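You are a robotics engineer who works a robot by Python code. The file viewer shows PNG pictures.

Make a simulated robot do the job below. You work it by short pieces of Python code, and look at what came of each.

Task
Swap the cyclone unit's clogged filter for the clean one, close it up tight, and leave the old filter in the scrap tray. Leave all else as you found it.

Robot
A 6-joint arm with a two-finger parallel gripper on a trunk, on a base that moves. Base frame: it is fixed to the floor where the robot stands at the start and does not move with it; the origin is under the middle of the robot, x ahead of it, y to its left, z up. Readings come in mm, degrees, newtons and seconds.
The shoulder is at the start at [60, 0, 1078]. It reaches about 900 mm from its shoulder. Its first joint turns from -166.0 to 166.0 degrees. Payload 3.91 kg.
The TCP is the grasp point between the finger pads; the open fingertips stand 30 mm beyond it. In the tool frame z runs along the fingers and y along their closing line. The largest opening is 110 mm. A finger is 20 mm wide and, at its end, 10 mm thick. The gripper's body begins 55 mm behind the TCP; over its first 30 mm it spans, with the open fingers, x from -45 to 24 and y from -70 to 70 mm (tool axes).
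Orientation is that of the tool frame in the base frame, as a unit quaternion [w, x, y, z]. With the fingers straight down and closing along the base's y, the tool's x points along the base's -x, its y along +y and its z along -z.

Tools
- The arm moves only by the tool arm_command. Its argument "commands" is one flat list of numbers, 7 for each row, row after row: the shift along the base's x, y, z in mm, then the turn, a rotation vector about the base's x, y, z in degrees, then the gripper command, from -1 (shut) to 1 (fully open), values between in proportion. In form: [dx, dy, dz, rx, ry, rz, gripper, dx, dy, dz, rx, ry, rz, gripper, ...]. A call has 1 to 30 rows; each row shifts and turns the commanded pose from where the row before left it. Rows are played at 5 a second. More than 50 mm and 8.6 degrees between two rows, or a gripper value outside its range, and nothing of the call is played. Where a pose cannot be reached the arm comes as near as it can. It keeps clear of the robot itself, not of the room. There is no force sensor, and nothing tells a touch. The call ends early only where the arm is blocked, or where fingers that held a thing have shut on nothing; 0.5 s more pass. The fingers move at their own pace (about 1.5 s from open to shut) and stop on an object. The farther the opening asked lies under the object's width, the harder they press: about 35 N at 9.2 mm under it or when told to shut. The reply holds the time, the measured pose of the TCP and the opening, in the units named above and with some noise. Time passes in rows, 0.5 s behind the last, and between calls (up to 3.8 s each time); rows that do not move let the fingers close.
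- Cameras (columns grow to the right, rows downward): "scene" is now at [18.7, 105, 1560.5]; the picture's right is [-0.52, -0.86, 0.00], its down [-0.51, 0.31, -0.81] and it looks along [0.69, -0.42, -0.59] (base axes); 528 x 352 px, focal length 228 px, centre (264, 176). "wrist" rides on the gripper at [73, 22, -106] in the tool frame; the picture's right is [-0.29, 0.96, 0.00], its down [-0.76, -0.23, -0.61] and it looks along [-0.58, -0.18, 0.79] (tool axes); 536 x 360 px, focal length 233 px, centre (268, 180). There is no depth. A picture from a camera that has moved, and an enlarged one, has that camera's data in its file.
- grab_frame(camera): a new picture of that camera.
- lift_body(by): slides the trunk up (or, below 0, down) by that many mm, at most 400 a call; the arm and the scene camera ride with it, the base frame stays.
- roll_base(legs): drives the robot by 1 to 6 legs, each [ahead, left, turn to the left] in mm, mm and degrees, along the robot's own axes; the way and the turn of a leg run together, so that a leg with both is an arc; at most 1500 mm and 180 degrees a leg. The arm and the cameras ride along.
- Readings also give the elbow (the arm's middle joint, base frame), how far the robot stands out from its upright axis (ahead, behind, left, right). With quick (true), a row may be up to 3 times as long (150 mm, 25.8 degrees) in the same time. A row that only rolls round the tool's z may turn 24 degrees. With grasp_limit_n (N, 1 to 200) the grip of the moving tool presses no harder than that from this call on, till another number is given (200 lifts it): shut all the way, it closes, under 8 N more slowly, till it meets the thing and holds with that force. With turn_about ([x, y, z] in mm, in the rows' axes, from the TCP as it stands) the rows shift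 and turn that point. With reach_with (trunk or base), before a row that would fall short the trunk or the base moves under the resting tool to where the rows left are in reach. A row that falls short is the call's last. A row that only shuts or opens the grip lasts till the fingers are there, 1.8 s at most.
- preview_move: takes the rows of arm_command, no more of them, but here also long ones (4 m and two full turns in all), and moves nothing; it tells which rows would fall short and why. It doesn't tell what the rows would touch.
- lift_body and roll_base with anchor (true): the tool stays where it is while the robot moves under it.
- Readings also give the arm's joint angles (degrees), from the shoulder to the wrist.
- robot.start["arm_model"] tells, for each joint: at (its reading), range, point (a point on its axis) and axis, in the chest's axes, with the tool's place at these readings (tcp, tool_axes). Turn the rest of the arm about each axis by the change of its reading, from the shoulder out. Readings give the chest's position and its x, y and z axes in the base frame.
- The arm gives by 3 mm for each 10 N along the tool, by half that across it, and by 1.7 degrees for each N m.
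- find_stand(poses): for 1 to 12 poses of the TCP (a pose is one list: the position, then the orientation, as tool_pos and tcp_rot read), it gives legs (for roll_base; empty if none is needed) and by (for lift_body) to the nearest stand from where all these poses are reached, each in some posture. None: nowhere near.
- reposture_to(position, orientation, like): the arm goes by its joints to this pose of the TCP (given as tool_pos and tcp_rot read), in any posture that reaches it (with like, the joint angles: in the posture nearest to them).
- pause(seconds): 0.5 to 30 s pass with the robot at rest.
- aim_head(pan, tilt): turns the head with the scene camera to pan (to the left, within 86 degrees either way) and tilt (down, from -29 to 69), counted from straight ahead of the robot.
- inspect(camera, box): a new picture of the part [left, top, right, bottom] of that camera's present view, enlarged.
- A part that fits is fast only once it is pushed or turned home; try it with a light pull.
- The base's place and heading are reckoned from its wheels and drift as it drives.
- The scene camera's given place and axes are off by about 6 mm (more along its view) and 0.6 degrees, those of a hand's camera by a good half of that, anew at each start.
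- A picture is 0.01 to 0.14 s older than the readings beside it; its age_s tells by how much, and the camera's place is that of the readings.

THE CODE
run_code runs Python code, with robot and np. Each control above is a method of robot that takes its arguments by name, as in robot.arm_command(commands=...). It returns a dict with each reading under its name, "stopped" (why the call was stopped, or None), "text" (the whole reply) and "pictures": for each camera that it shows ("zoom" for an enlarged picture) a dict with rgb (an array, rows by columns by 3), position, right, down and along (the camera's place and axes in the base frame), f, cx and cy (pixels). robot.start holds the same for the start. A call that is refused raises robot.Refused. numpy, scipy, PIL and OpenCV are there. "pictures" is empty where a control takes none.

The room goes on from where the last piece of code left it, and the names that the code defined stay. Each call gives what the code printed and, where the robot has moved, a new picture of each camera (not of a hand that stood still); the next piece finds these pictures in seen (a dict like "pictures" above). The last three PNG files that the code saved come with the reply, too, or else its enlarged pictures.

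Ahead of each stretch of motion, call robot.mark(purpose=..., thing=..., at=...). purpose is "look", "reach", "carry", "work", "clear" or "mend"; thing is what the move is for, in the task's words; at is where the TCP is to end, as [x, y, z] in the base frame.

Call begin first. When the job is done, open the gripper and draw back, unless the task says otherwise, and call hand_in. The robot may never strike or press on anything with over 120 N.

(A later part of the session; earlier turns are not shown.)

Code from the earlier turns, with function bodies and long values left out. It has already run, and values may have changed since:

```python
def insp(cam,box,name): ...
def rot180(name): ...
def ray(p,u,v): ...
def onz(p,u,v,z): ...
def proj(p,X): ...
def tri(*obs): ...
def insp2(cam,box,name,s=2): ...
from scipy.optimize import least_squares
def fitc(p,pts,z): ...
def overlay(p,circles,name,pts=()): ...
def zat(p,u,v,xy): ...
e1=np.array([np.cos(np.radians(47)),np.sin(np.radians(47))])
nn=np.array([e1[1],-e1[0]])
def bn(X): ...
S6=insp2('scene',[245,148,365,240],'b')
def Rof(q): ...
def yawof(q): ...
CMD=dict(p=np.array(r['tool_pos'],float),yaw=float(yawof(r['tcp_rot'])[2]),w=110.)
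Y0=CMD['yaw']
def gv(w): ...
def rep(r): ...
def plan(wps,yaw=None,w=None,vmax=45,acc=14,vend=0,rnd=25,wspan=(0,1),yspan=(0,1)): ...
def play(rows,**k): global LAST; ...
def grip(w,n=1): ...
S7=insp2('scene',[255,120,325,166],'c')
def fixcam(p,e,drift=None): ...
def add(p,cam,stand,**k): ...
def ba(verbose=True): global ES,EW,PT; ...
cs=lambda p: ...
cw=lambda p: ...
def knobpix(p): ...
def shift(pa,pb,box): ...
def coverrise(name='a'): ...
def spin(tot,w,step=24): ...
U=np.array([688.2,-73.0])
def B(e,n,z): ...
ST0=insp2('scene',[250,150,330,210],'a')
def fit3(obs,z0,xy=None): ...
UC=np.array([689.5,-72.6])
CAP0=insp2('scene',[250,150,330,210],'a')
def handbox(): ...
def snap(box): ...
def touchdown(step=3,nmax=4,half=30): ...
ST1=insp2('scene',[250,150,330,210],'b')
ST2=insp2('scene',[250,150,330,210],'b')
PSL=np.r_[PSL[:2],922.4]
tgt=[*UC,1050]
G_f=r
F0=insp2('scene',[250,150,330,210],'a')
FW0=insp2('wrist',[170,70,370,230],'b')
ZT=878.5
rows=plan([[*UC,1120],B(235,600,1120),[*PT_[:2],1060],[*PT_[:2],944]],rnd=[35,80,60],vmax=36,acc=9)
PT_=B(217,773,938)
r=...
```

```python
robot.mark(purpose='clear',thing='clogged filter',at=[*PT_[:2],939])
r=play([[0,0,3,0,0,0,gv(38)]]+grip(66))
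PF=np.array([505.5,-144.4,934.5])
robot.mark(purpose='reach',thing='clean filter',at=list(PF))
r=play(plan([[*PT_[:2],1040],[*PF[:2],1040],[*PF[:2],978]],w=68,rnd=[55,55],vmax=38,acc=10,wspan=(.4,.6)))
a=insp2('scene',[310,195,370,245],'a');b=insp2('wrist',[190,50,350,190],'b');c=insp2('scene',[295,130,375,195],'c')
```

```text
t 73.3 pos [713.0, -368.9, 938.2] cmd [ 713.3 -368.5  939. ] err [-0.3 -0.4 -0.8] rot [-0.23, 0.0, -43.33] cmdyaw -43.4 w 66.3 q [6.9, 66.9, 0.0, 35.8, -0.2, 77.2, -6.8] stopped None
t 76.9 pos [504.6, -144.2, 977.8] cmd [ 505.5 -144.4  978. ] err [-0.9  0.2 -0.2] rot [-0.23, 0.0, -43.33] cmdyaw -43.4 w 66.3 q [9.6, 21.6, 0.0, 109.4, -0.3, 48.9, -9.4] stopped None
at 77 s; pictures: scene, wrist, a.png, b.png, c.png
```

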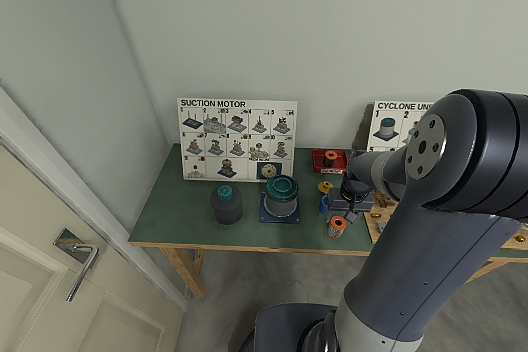

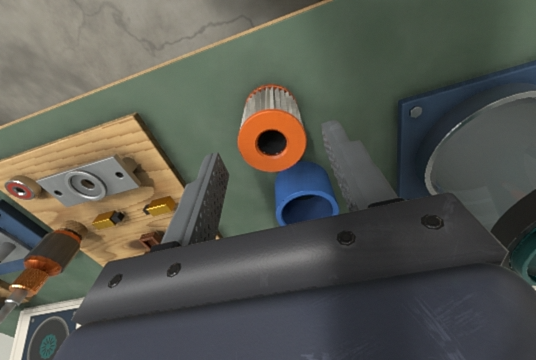

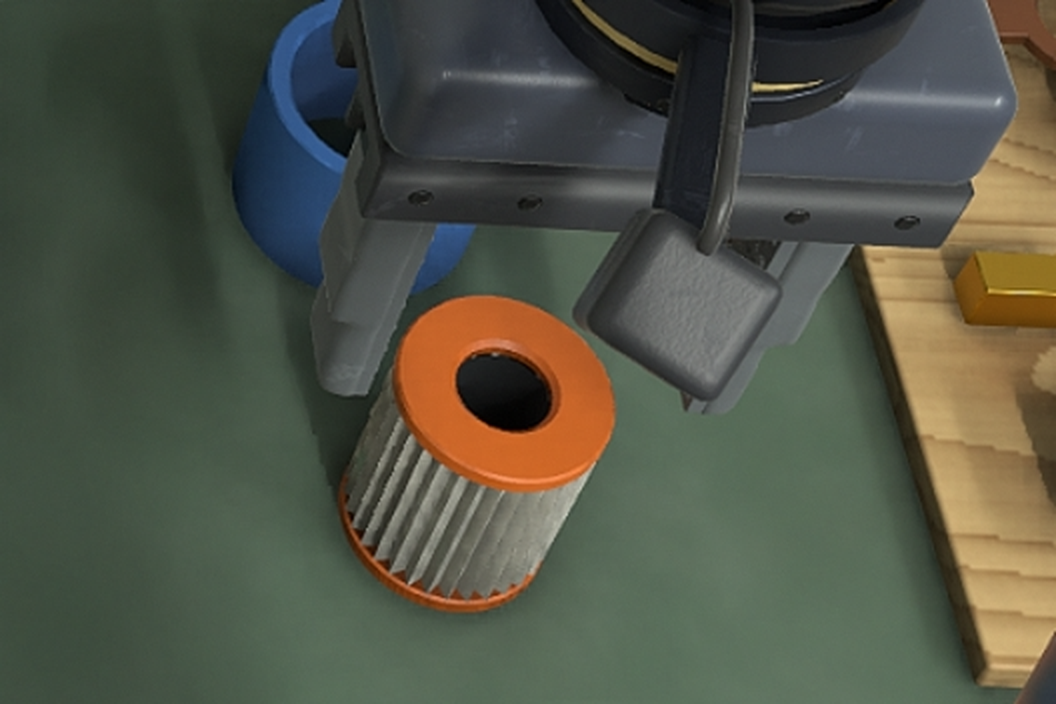

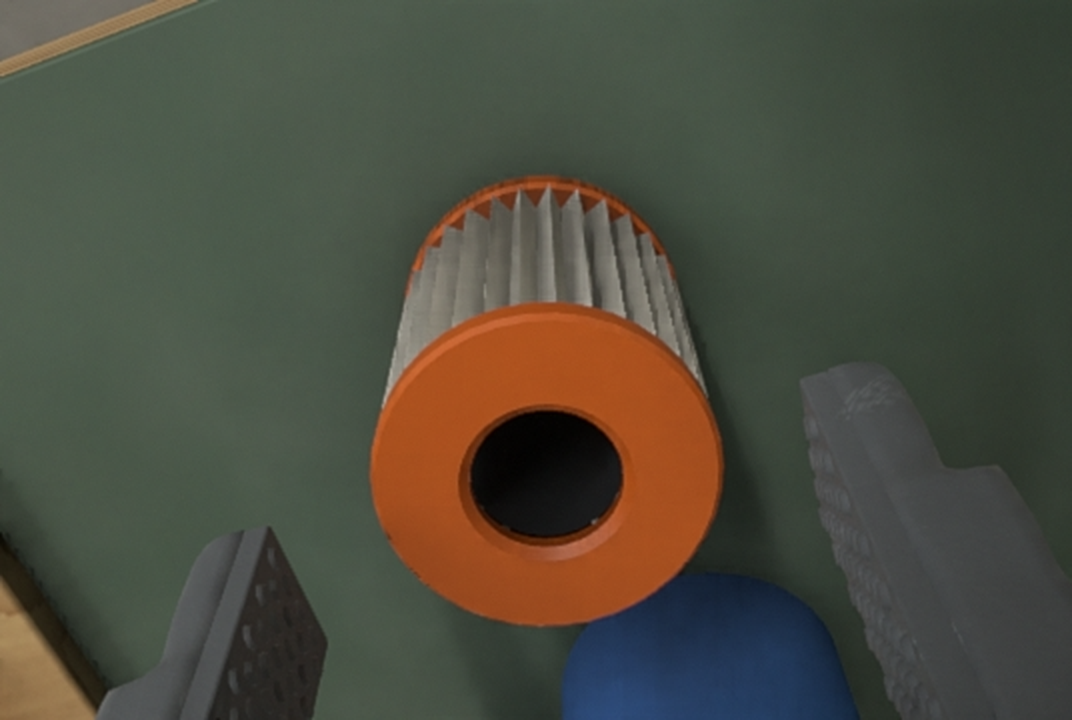

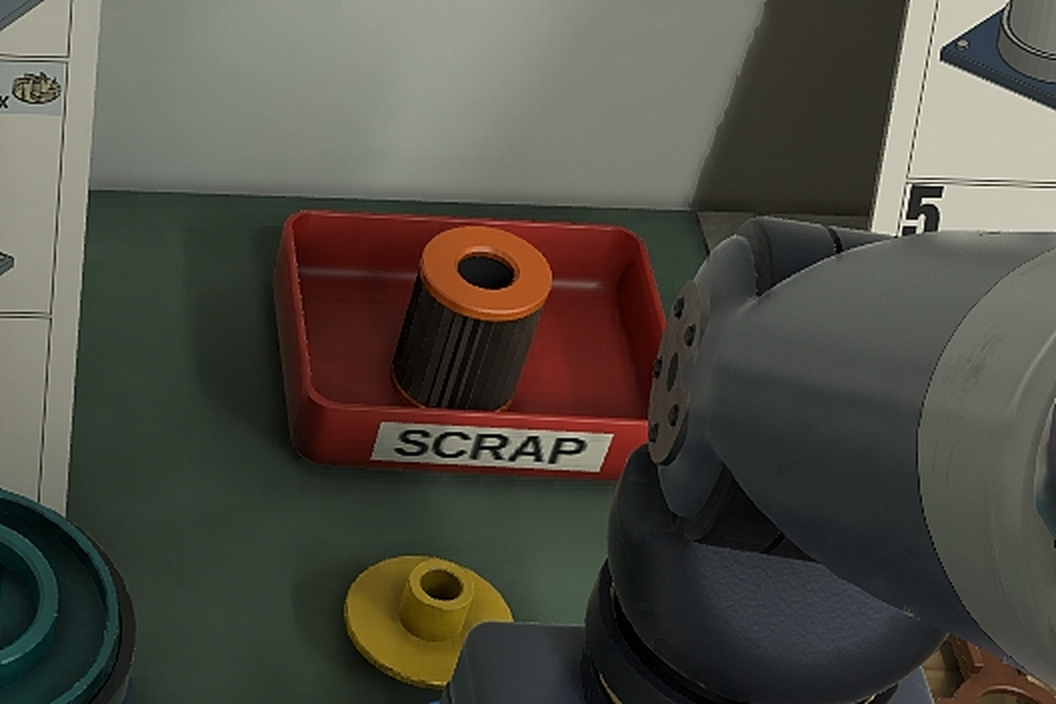

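```python
def fitR(p,pts,R,z0):
    s=least_squares(lambda q:np.linalg.norm(np.array([onz(p,u,v,q[2])[:2] for u,v in pts])-q[:2],axis=1)-R,[*np.mean([onz(p,u,v,z0)[:2] for u,v in pts],0),z0])
    return s.x
def intool(X,rd): return Rof(rd['tcp_rot']).inv().apply(X-np.array(rd['tool_pos']))
po=[(356,490),(743,485),(550,318),(552,642),(420,363),(690,595)]
pn=[(371,470),(723,468),(547,303),(547,627),(420,355),(680,572)]
xo=fitR(cw(FW0),po,23.7,1053);xn=fitR(cw(b),pn,23.7,937)
print(xo,intool(xo,G_f),xn,intool(xn,r))
print(fitc(cw(FW0),po,1052.5),fitc(cw(b),pn,937))
print(tri((cs(a),506,385),(cw(b),547,482)),tri((cs(F0),449,279),(cw(FW0),550,505)))
```

```text
[ 688.   -72.9 1053.2] [ 0.6 -0.9 -2.6] [ 504.2 -145.4  938.4] [-0.5 -1.  39.5]
(array([688.2, -73.3,  23.8]), 0.52) (array([ 504.6, -146.1,   23.9]), 0.32)
(array([ 505.3, -147.2,  935. ]), [0.0, 0.0]) (array([ 683.7,  -66.2, 1064.3]), [0.1, 0.1])
at 77 s; pictures: none, as the robot has not moved
```

```python
PF=np.array([506.0,-145.0,935.5])
robot.mark(purpose='reach',thing='clean filter',at=list(PF))
r=play(plan([PF],acc=9)+grip(0))
FW1=insp2('wrist',[170,70,370,230],'c');print(shift(FW0,FW1,(420,400,690,650)))
if 43<r['grip_width']<49:
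    robot.mark(purpose='carry',thing='clean filter',at=[*UC,1050])
    r=play(plan([[*PF[:2],1125],[*UC,1125],[*UC,1068]],rnd=[80,35],vmax=36,acc=9))
    F2=insp2('scene',[250,150,330,210],'a');FW2=insp2('wrist',[170,50,370,210],'b')
```

```text
t 79.9 pos [504.5, -145.6, 937.7] cmd [ 506.  -145.   935.5] err [-1.5 -0.6  2.2] rot [-0.12, 0.0, -43.33] cmdyaw -43.4 w 46.3 q [9.5, 27.6, 0.0, 111.1, -0.1, 41.3, -9.4] stopped None
(-4, -12.69, 0.749)
t 84.1 pos [688.3, -70.8, 1069.7] cmd [ 689.5  -72.6 1068. ] err [-1.2  1.8  1.7] rot [0.0, 0.0, -43.28] cmdyaw -43.4 w 46.3 q [-16.2, 25.9, 0.0, 84.2, 0.0, 69.9, 16.1] stopped None
at 84 s; pictures: scene, wrist, c.png, a.png, b.png
```

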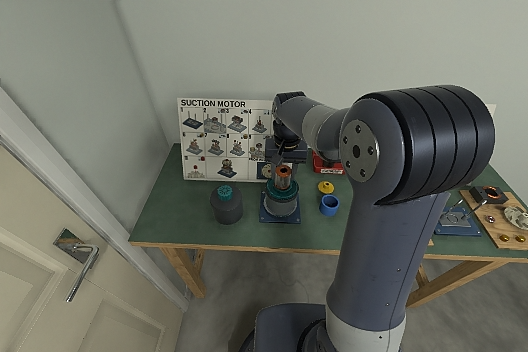

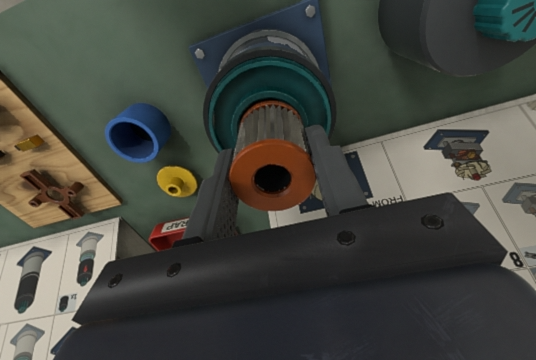

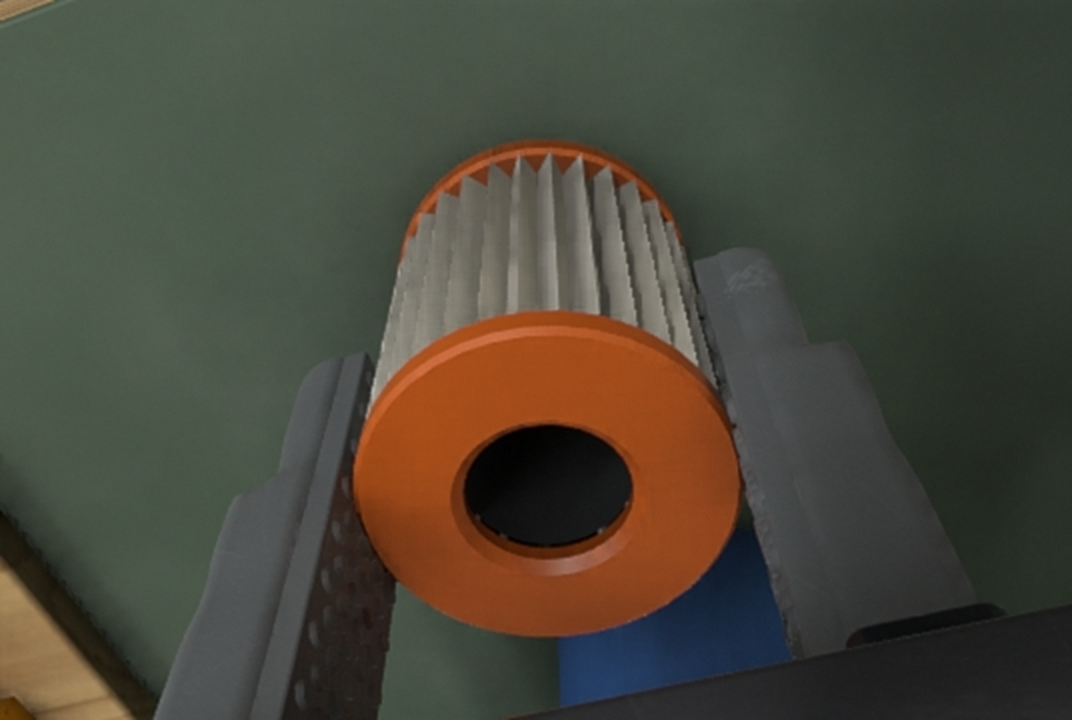

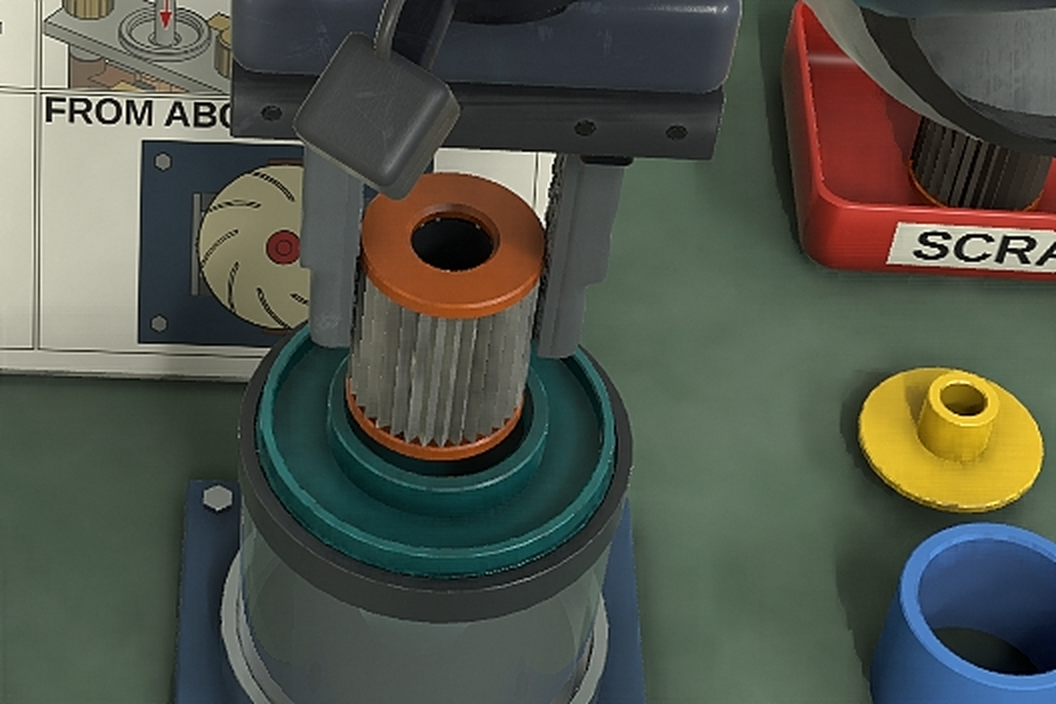

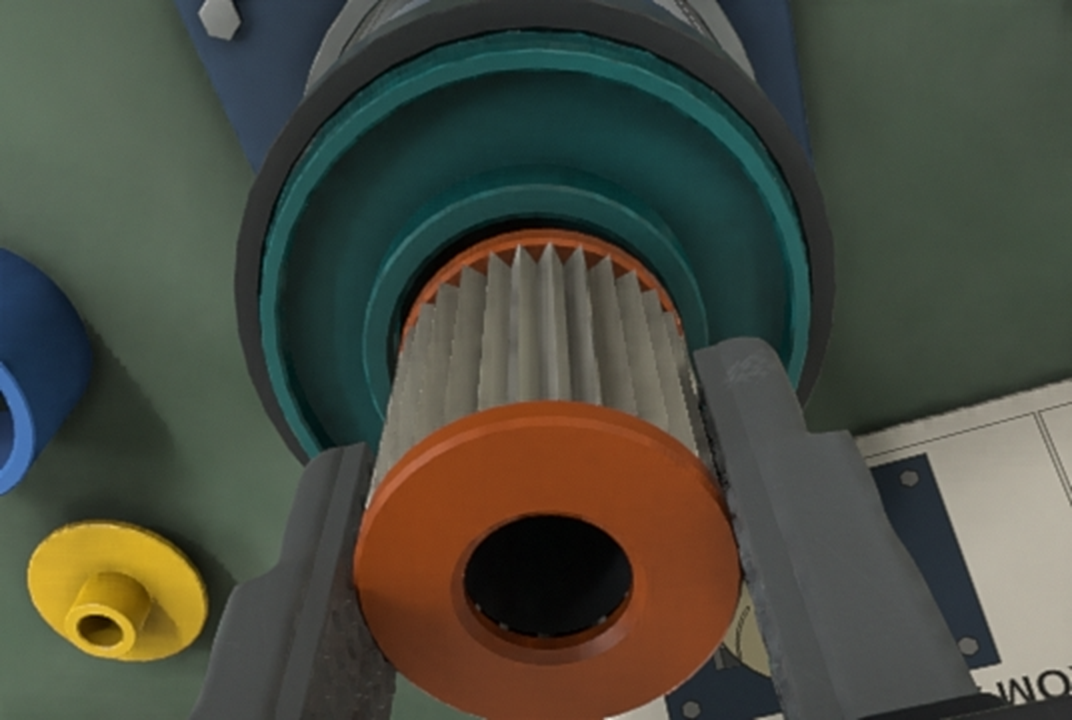

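```python
def refine(p,X,R,arcs,width=5,chan=None):
    """edge points near the projected circle"""
    from scipy.ndimage import map_coordinates,gaussian_filter
    im=gaussian_filter(p['rgb'].astype(float),(1.2,1.2,0));out=[]
    for a0,a1 in arcs:
        for t in np.radians(np.arange(a0,a1,4)):
            d=np.r_[-np.cos(t)*nn+np.sin(t)*e1,0];tt=np.r_[np.sin(t)*nn+np.cos(t)*e1,0]
            q=proj(p,X+R*d);g=proj(p,X+R*d+tt)-q;n_=np.array([g[1],-g[0]]);n_/=np.linalg.norm(n_)
            s=np.arange(-width,width+.01,.25);Q=q+s[:,None]*n_
            V=np.stack([map_coordinates(im[...,k],[Q[:,1]-.5,Q[:,0]-.5],order=1) for k in range(3)],1)
            G=np.linalg.norm(np.gradient(V,axis=0),axis=1) if chan is None else np.abs(np.gradient(V@np.array(chan)))
            out.append(tuple(Q[G.argmax()]))
    return out
seat_s=[(328,405),(548,412),(440,490),(370,470),(515,468)]
seat_w=[(363,350),(708,335),(540,184),(420,232),(660,237)]
fb_s=[(347,395),(523,405),(437,459),(380,442),(495,442)]
fb_w=[(401,335),(545,228),(450,262),(640,265),(683,330)]
print('seat',fit3([(cs(F2),seat_s),(cw(FW2),seat_w)],1005),'filter',fit3([(cs(F2),fb_s),(cw(FW2),fb_w)],1011))
for z in (1009,1011,1013): print(z,bn(fitc(cs(F2),fb_s,z)[0]-fitc(cs(F2),seat_s,1005)[0]),bn(fitc(cw(FW2),fb_w,z)[0]-fitc(cw(FW2),seat_w,1005)[0]))
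xn=fitR(cw(FW1),[(354,485),(741,480),(548,310),(550,637),(420,353),(690,588)],23.7,937);print(xn)
overlay(cs(F2),[(*U,1005,29.3),(*U,1011,23.5)],'a');overlay(cw(FW2),[(*U,1005,29.3),(*U,1011,23.5)],'b')
```

```text
seat (array([ 688.6,  -73.8, 1005.1,   29.1]), 0.74) filter (array([ 688.3,  -71.7, 1012.8,   23.2]), 0.62)
1009 [1.  1.4] [0.9 0.3]
1011 [ 1.1 -0.3] [ 1.2 -0.6]
1013 [ 1.3 -2. ] [ 1.4 -1.6]
[ 503.6 -143.7  937.9]
at 84 s; pictures: a.png, b.png
```

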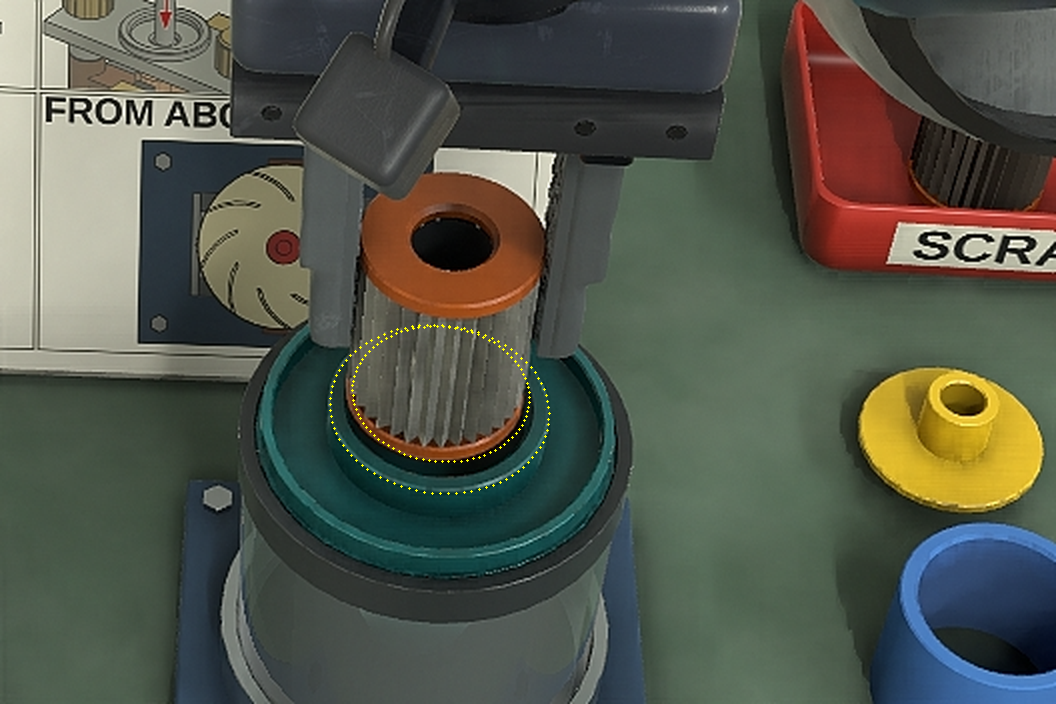

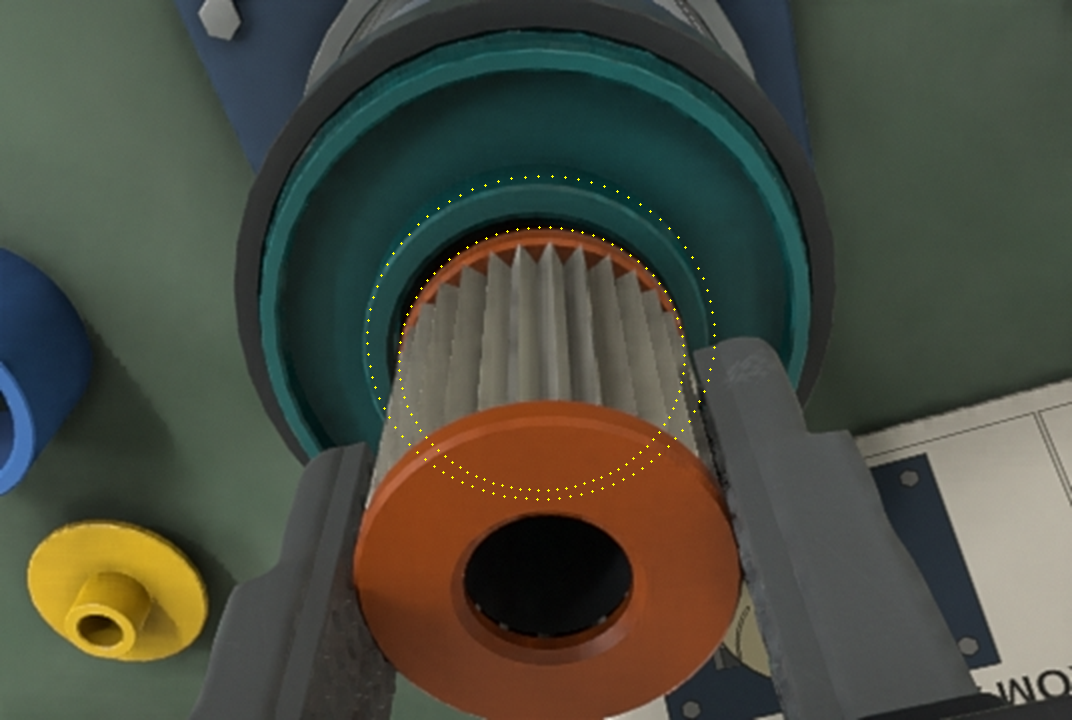

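```python
d=-1.2*e1+0.8*nn
robot.mark(purpose='work',thing='clean filter',at=[*(UC+d),1050])
r=play([[*d,-2,0,0,0,-1],[0,0,-3,0,0,0,-1],[0,0,-4,0,0,0,-1],[0,0,-4,0,0,0,-1]])
if r['tool_pos'][2]-CMD['p'][2]<3.3:
    r=play([[0,0,-4,0,0,0,-1],[0,0,-3,0,0,0,-1],[0,0,-2.5,0,0,0,-1]])
F3=insp2('scene',[250,150,330,210],'a');FW3=insp2('wrist',[170,70,370,230],'b')
print(shift(ST2,F3,(405,250,500,345)),shift(F0,F3,(405,250,500,345)))
```

```text
t 85.1 pos [688.7, -73.4, 1055.4] cmd [ 689.3  -74.  1055. ] err [-0.6  0.6  0.4] rot [0.0, 0.12, -43.28] cmdyaw -43.4 w 46.3 q [-15.9, 27.0, 0.0, 85.2, 0.0, 67.8, 15.9] stopped None
t 86.0 pos [687.8, -73.9, 1051.7] cmd [ 689.3  -74.  1045.5] err [-1.5  0.1  6.2] rot [-0.23, 0.12, -43.33] cmdyaw -43.4 w 46.3 q [-15.9, 27.3, 0.0, 85.5, -0.1, 67.1, 16.0] stopped None
(4, -1.31, 0.958) (5, 2.29, 0.978)
at 86 s; pictures: scene, wrist, a.png, b.png
```

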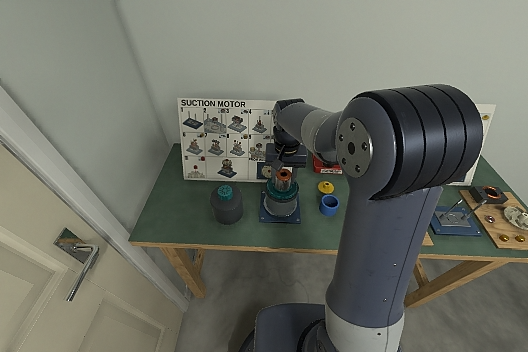

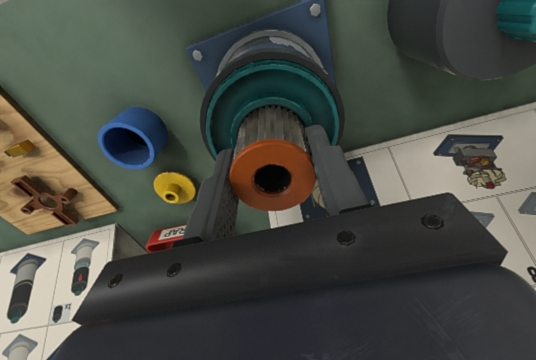

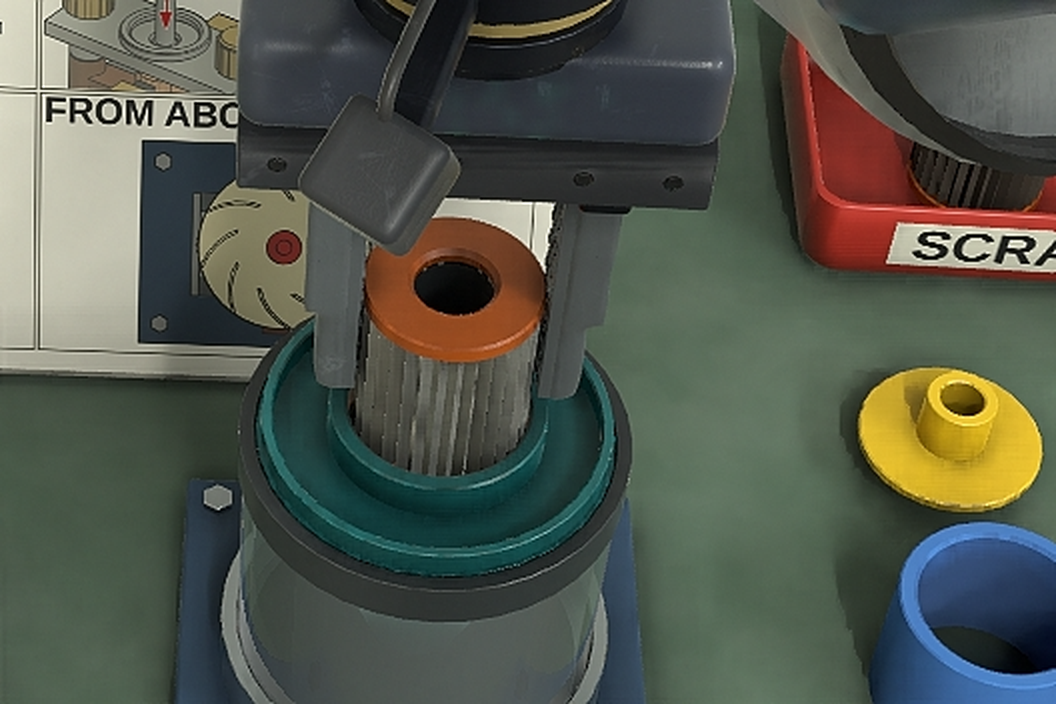

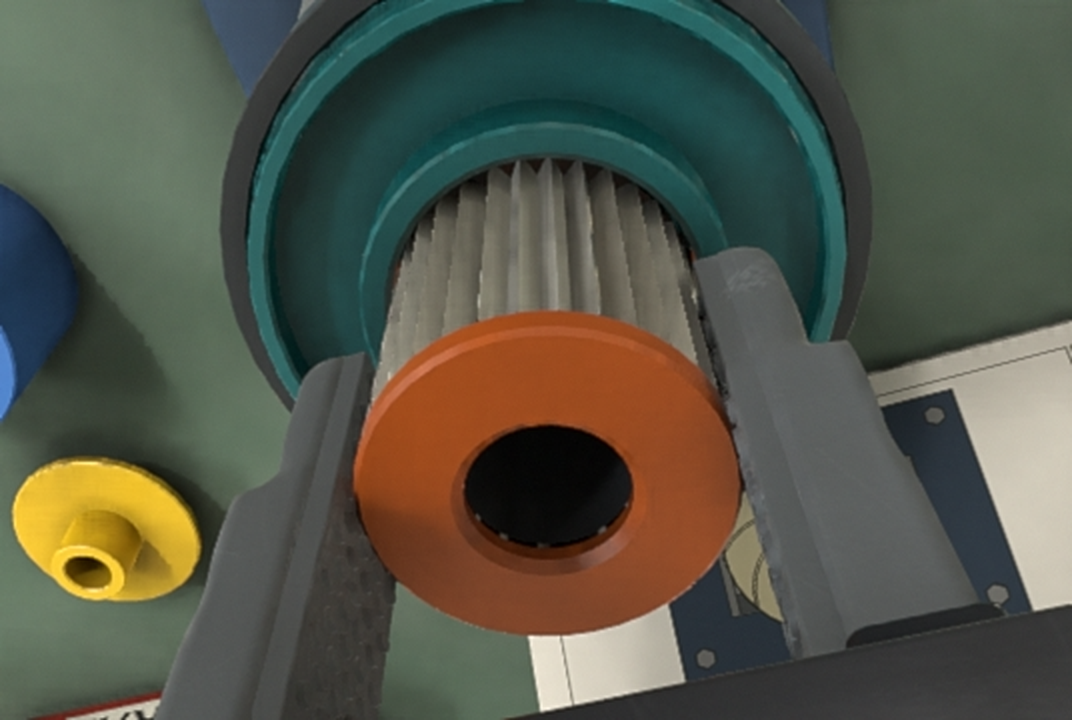

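```python
r=play([[0,0,4.5,0,0,0,-1],[0,0,2.3,0,0,0,-1]])
F4=insp2('scene',[250,150,330,210],'a')
print(shift(F3,F4,(405,250,500,345)),shift(ST2,F4,(405,250,500,345)),shift(ST2,F4,(130,135,230,370)))
print('old filter: cap off->sleeve off',shift(ST1,ST2,(405,250,500,335)),'->gripped',shift(ST2,F0,(405,250,500,345)),'cap gripped',shift(ST0,CAP0,(425,200,495,300)))
```

```text
t 86.8 pos [688.9, -74.8, 1053.8] cmd [ 689.3  -74.  1052.3] err [-0.4 -0.8  1.5] rot [0.0, 0.0, -43.28] cmdyaw -43.4 w 46.3 q [-15.9, 27.1, 0.0, 85.5, 0.0, 67.4, 15.9] stopped None
(0, -3.77, 0.983) (4, -5.06, 0.959) (1, -0.19, 0.96)
old filter: cap off->sleeve off (0, -0.37, 0.99) ->gripped (-1, -3.65, 0.96) cap gripped (0, -0.25, 0.801)
at 87 s; pictures: scene, wrist, a.png
```

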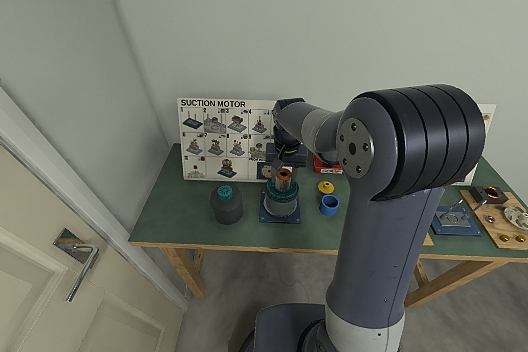

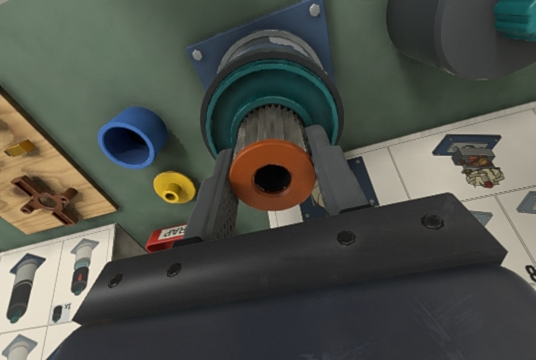

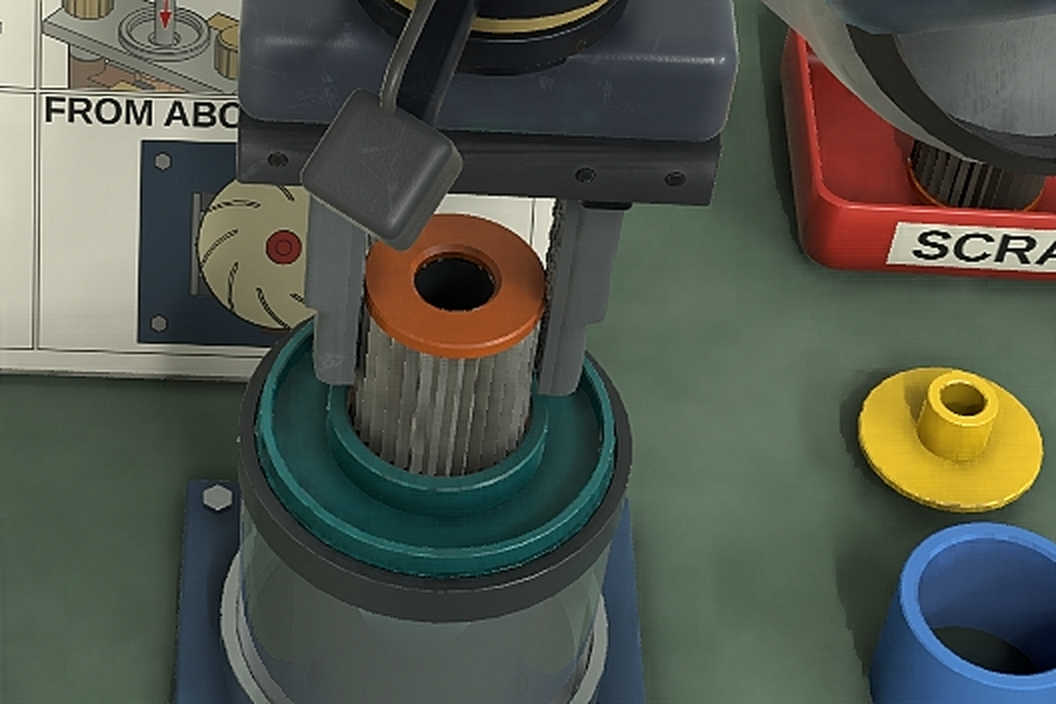

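```python
d=0.7*e1-0.2*nn
r=play([[*d,-0.5,0,0,0,-1],[0,0,-3,0,0,0,-1],[0,0,-3.5,0,0,0,-1],[0,0,-3,0,0,0,-1]])
F5=insp2('scene',[250,150,330,210],'a');FW5=insp2('wrist',[170,70,370,230],'b')
print(shift(F3,F5,(405,250,500,345)),shift(ST2,F5,(405,250,500,345)),shift(ST2,F5,(130,135,230,370)),shift(FW3,FW5,(420,400,690,650)))
```

```text
t 87.8 pos [689.1, -74.8, 1051.0] cmd [ 689.6  -73.4 1042.3] err [-0.5 -1.4  8.7] rot [-0.12, 0.0, -43.43] cmdyaw -43.4 w 46.3 q [-16.1, 27.4, 0.0, 85.5, -0.1, 67.1, 16.1] stopped None
(-5, -0.99, 0.98) (-1, -2.31, 0.96) (1, 0.02, 0.966) (-2, 0.39, 0.99)
at 88 s; pictures: scene, wrist, a.png, b.png
```

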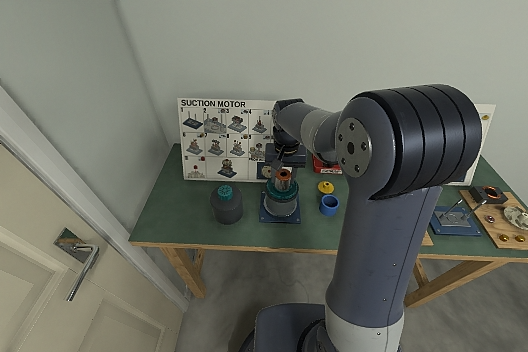

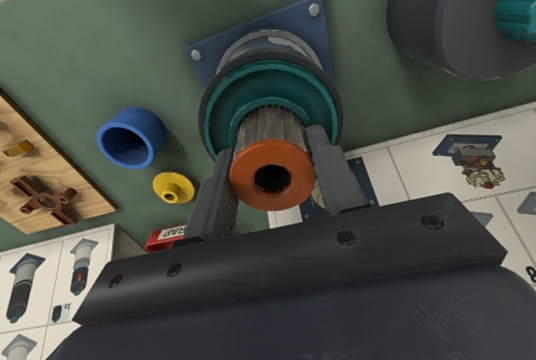

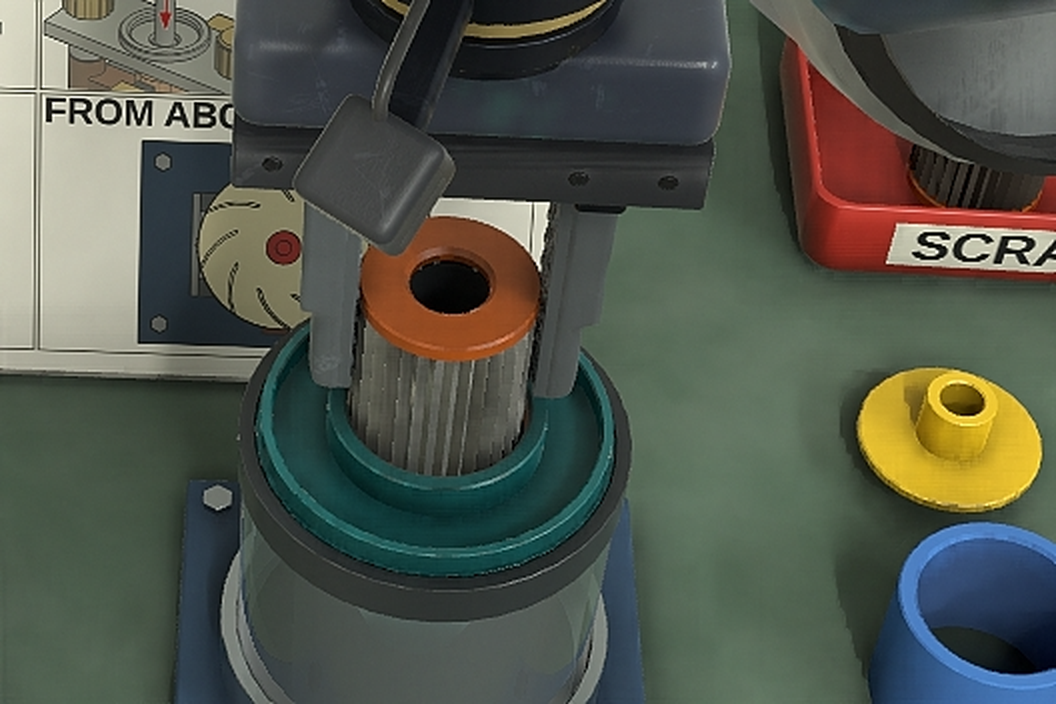

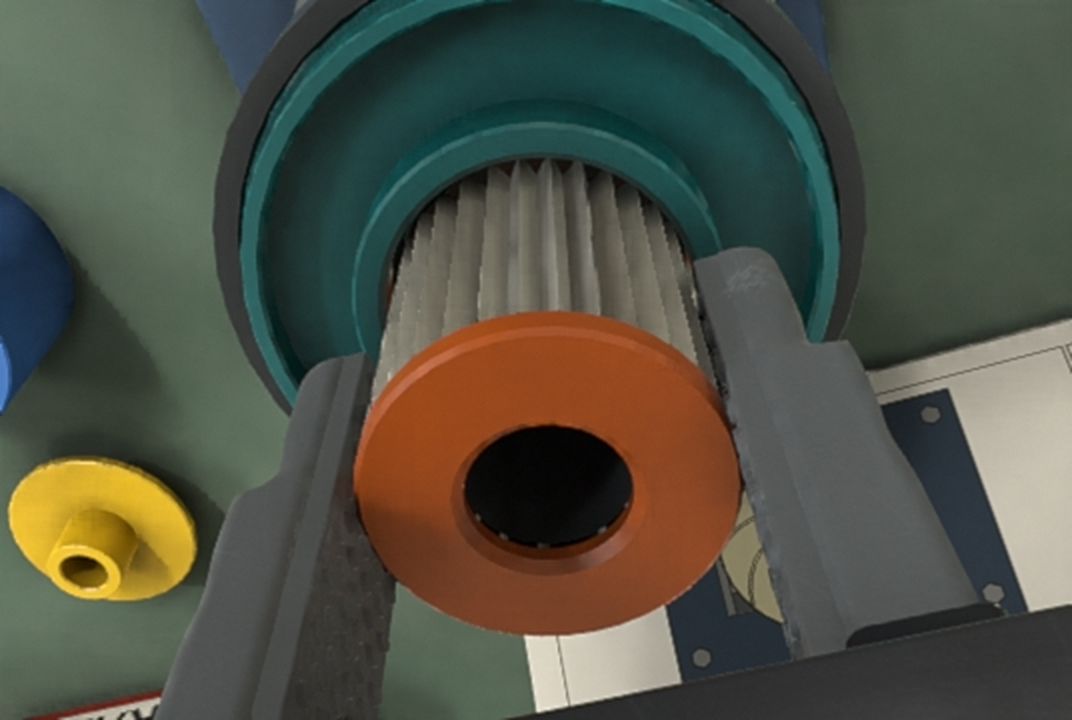

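```python
robot.mark(purpose='clear',thing='clean filter',at=[*CMD['p'][:2],1050])
r=play([[0,0,7.3,0,0,0,-1]]+grip(70))
robot.mark(purpose='reach',thing='blue filter sleeve',at=list(PSL))
r=play(plan([[*CMD['p'][:2],1135],[*PSL[:2],1135],PSL],w=80,rnd=[35,90],vmax=38,acc=10,wspan=(.3,.5)))
ST4=insp2('scene',[250,150,330,210],'a');print(shift(ST2,ST4,(380,225,525,355)),shift(ST2,ST4,(130,135,230,370)))
r=play(grip(0),grasp_limit_n=20)
SLW2=insp2('wrist',[170,70,370,230],'b')
```

```text
t 88.7 pos [688.6, -73.1, 1051.0] cmd [ 689.6  -73.4 1049.6] err [-1.   0.3  1.4] rot [-0.12, 0.0, -43.43] cmdyaw -43.4 w 70.3 q [-16.1, 27.3, 0.0, 85.8, -0.1, 66.8, 16.1] stopped None
t 92.1 pos [574.0, -197.5, 922.9] cmd [ 575.8 -197.8  922.4] err [-1.8  0.3  0.5] rot [0.0, 0.0, -43.43] cmdyaw -43.4 w 78.8 q [6.4, 38.3, 0.0, 95.2, 0.1, 46.4, -6.5] stopped None
(-2, -1.39, 0.918) (0, -0.01, 1.0)
t 95.7 pos [574.2, -197.4, 922.4] cmd [ 575.8 -197.8  922.4] err [-1.6  0.4  0. ] rot [-0.12, 0.12, -43.43] cmdyaw -43.4 w 0.1 q [6.3, 38.4, 0.0, 95.1, -0.3, 46.4, -6.2] stopped None
at 96 s; pictures: scene, wrist, a.png, b.png
```

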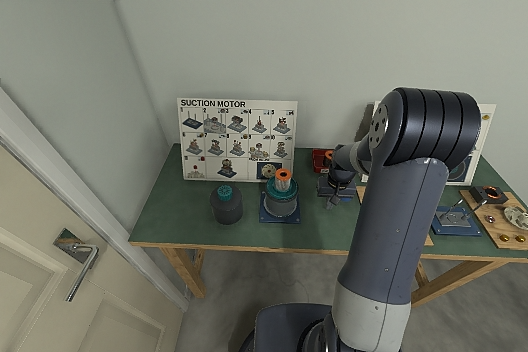

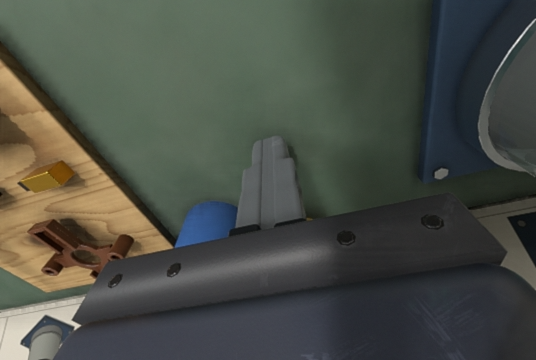

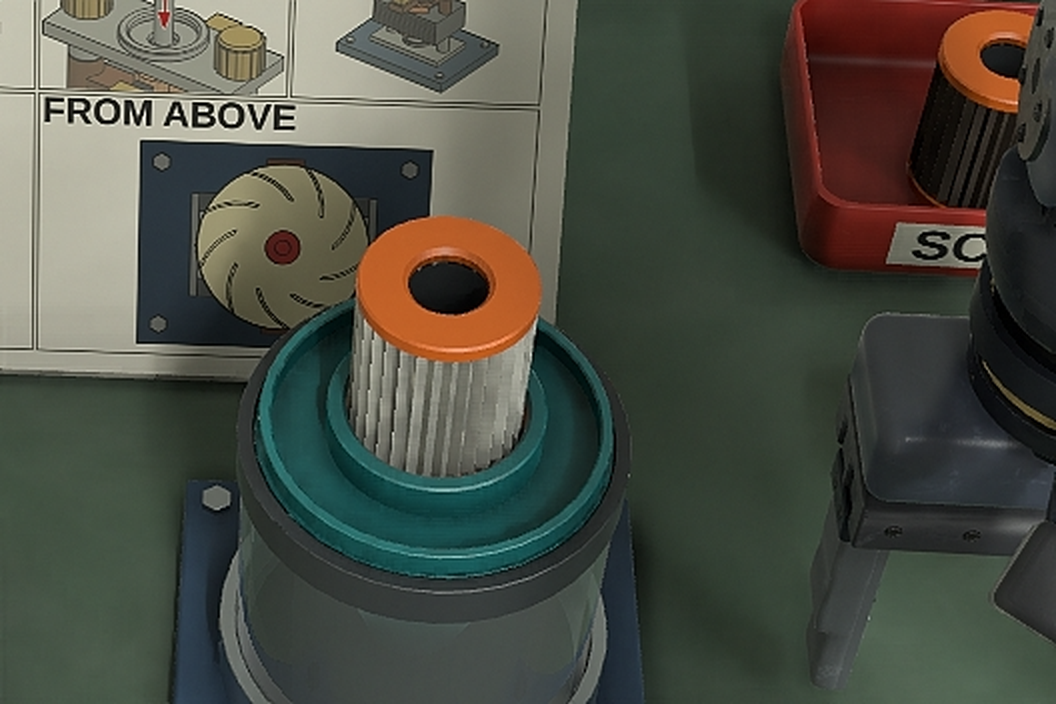

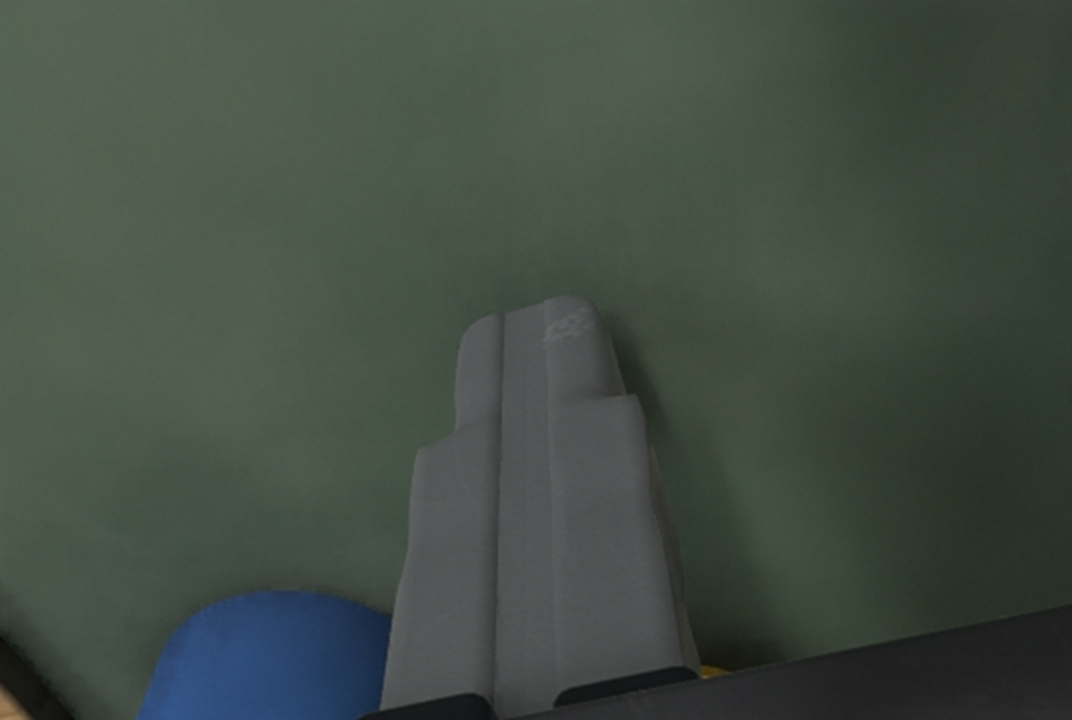

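```python
a=insp2('scene',[300,160,380,225],'a');b=insp2('wrist',[150,170,340,270],'b')
print(bn(fitc(cw(SLW2),[(168,642),(200,612),(240,596),(290,591),(340,598),(385,614)],ZT)[0]),fitc(cw(SLW2),[(168,642),(200,612),(240,596),(290,591),(340,598),(385,614)],ZT))
```

```text
[176.8 625.1] (array([ 577.7, -297. ,   29.9]), 0.06)
at 96 s; pictures: a.png, b.png
```

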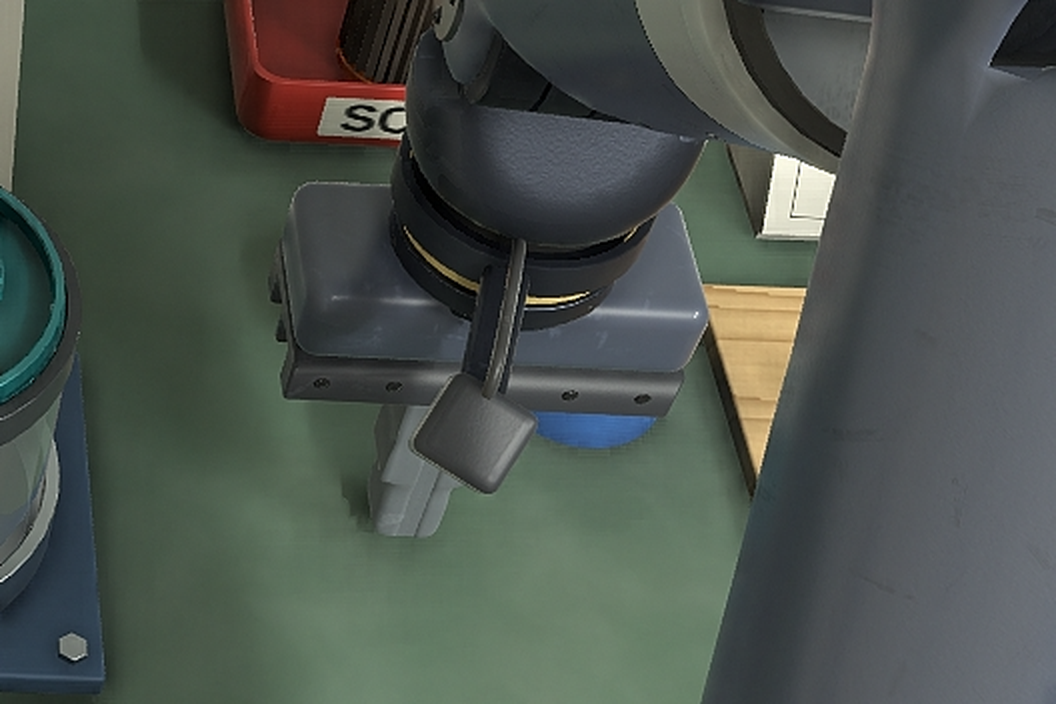

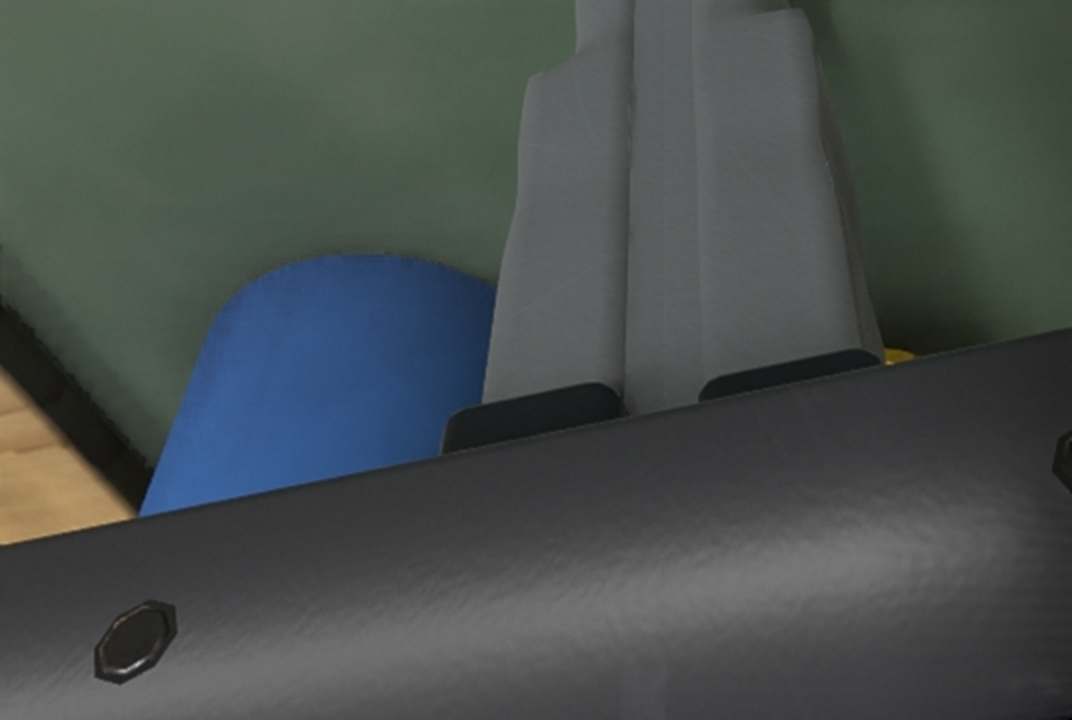

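```python
print(fitc(cs(a),[(540,434),(565,446),(595,449),(625,444),(648,431),(656,418)],ZT))
PSL2=np.array([578.8,-296.8,922.4])
robot.mark(purpose='mend',thing='blue filter sleeve',at=list(PSL2))
r=play(plan([[*PSL[:2],1000],[*PSL2[:2],1000],[*PSL2[:2],980]],yaw=Y0+35,w=80,rnd=[35,18],vmax=25,acc=8,wspan=(0,.8),yspan=(.1,1)))
a=insp2('scene',[305,160,385,225],'a');b=insp2('wrist',[170,40,400,200],'b')
```

```text
(array([ 574.8, -295.6,   28.2]), 0.26)
t 99.0 pos [578.8, -297.1, 981.1] cmd [ 578.8 -296.8  980. ] err [ 0.  -0.3  1.1] rot [0.23, 0.11, -8.72] cmdyaw -8.4 w 80.2 q [13.3, 42.3, 0.0, 75.0, 0.1, 62.9, -48.1] stopped None
at 99 s; pictures: scene, wrist, a.png, b.png
```

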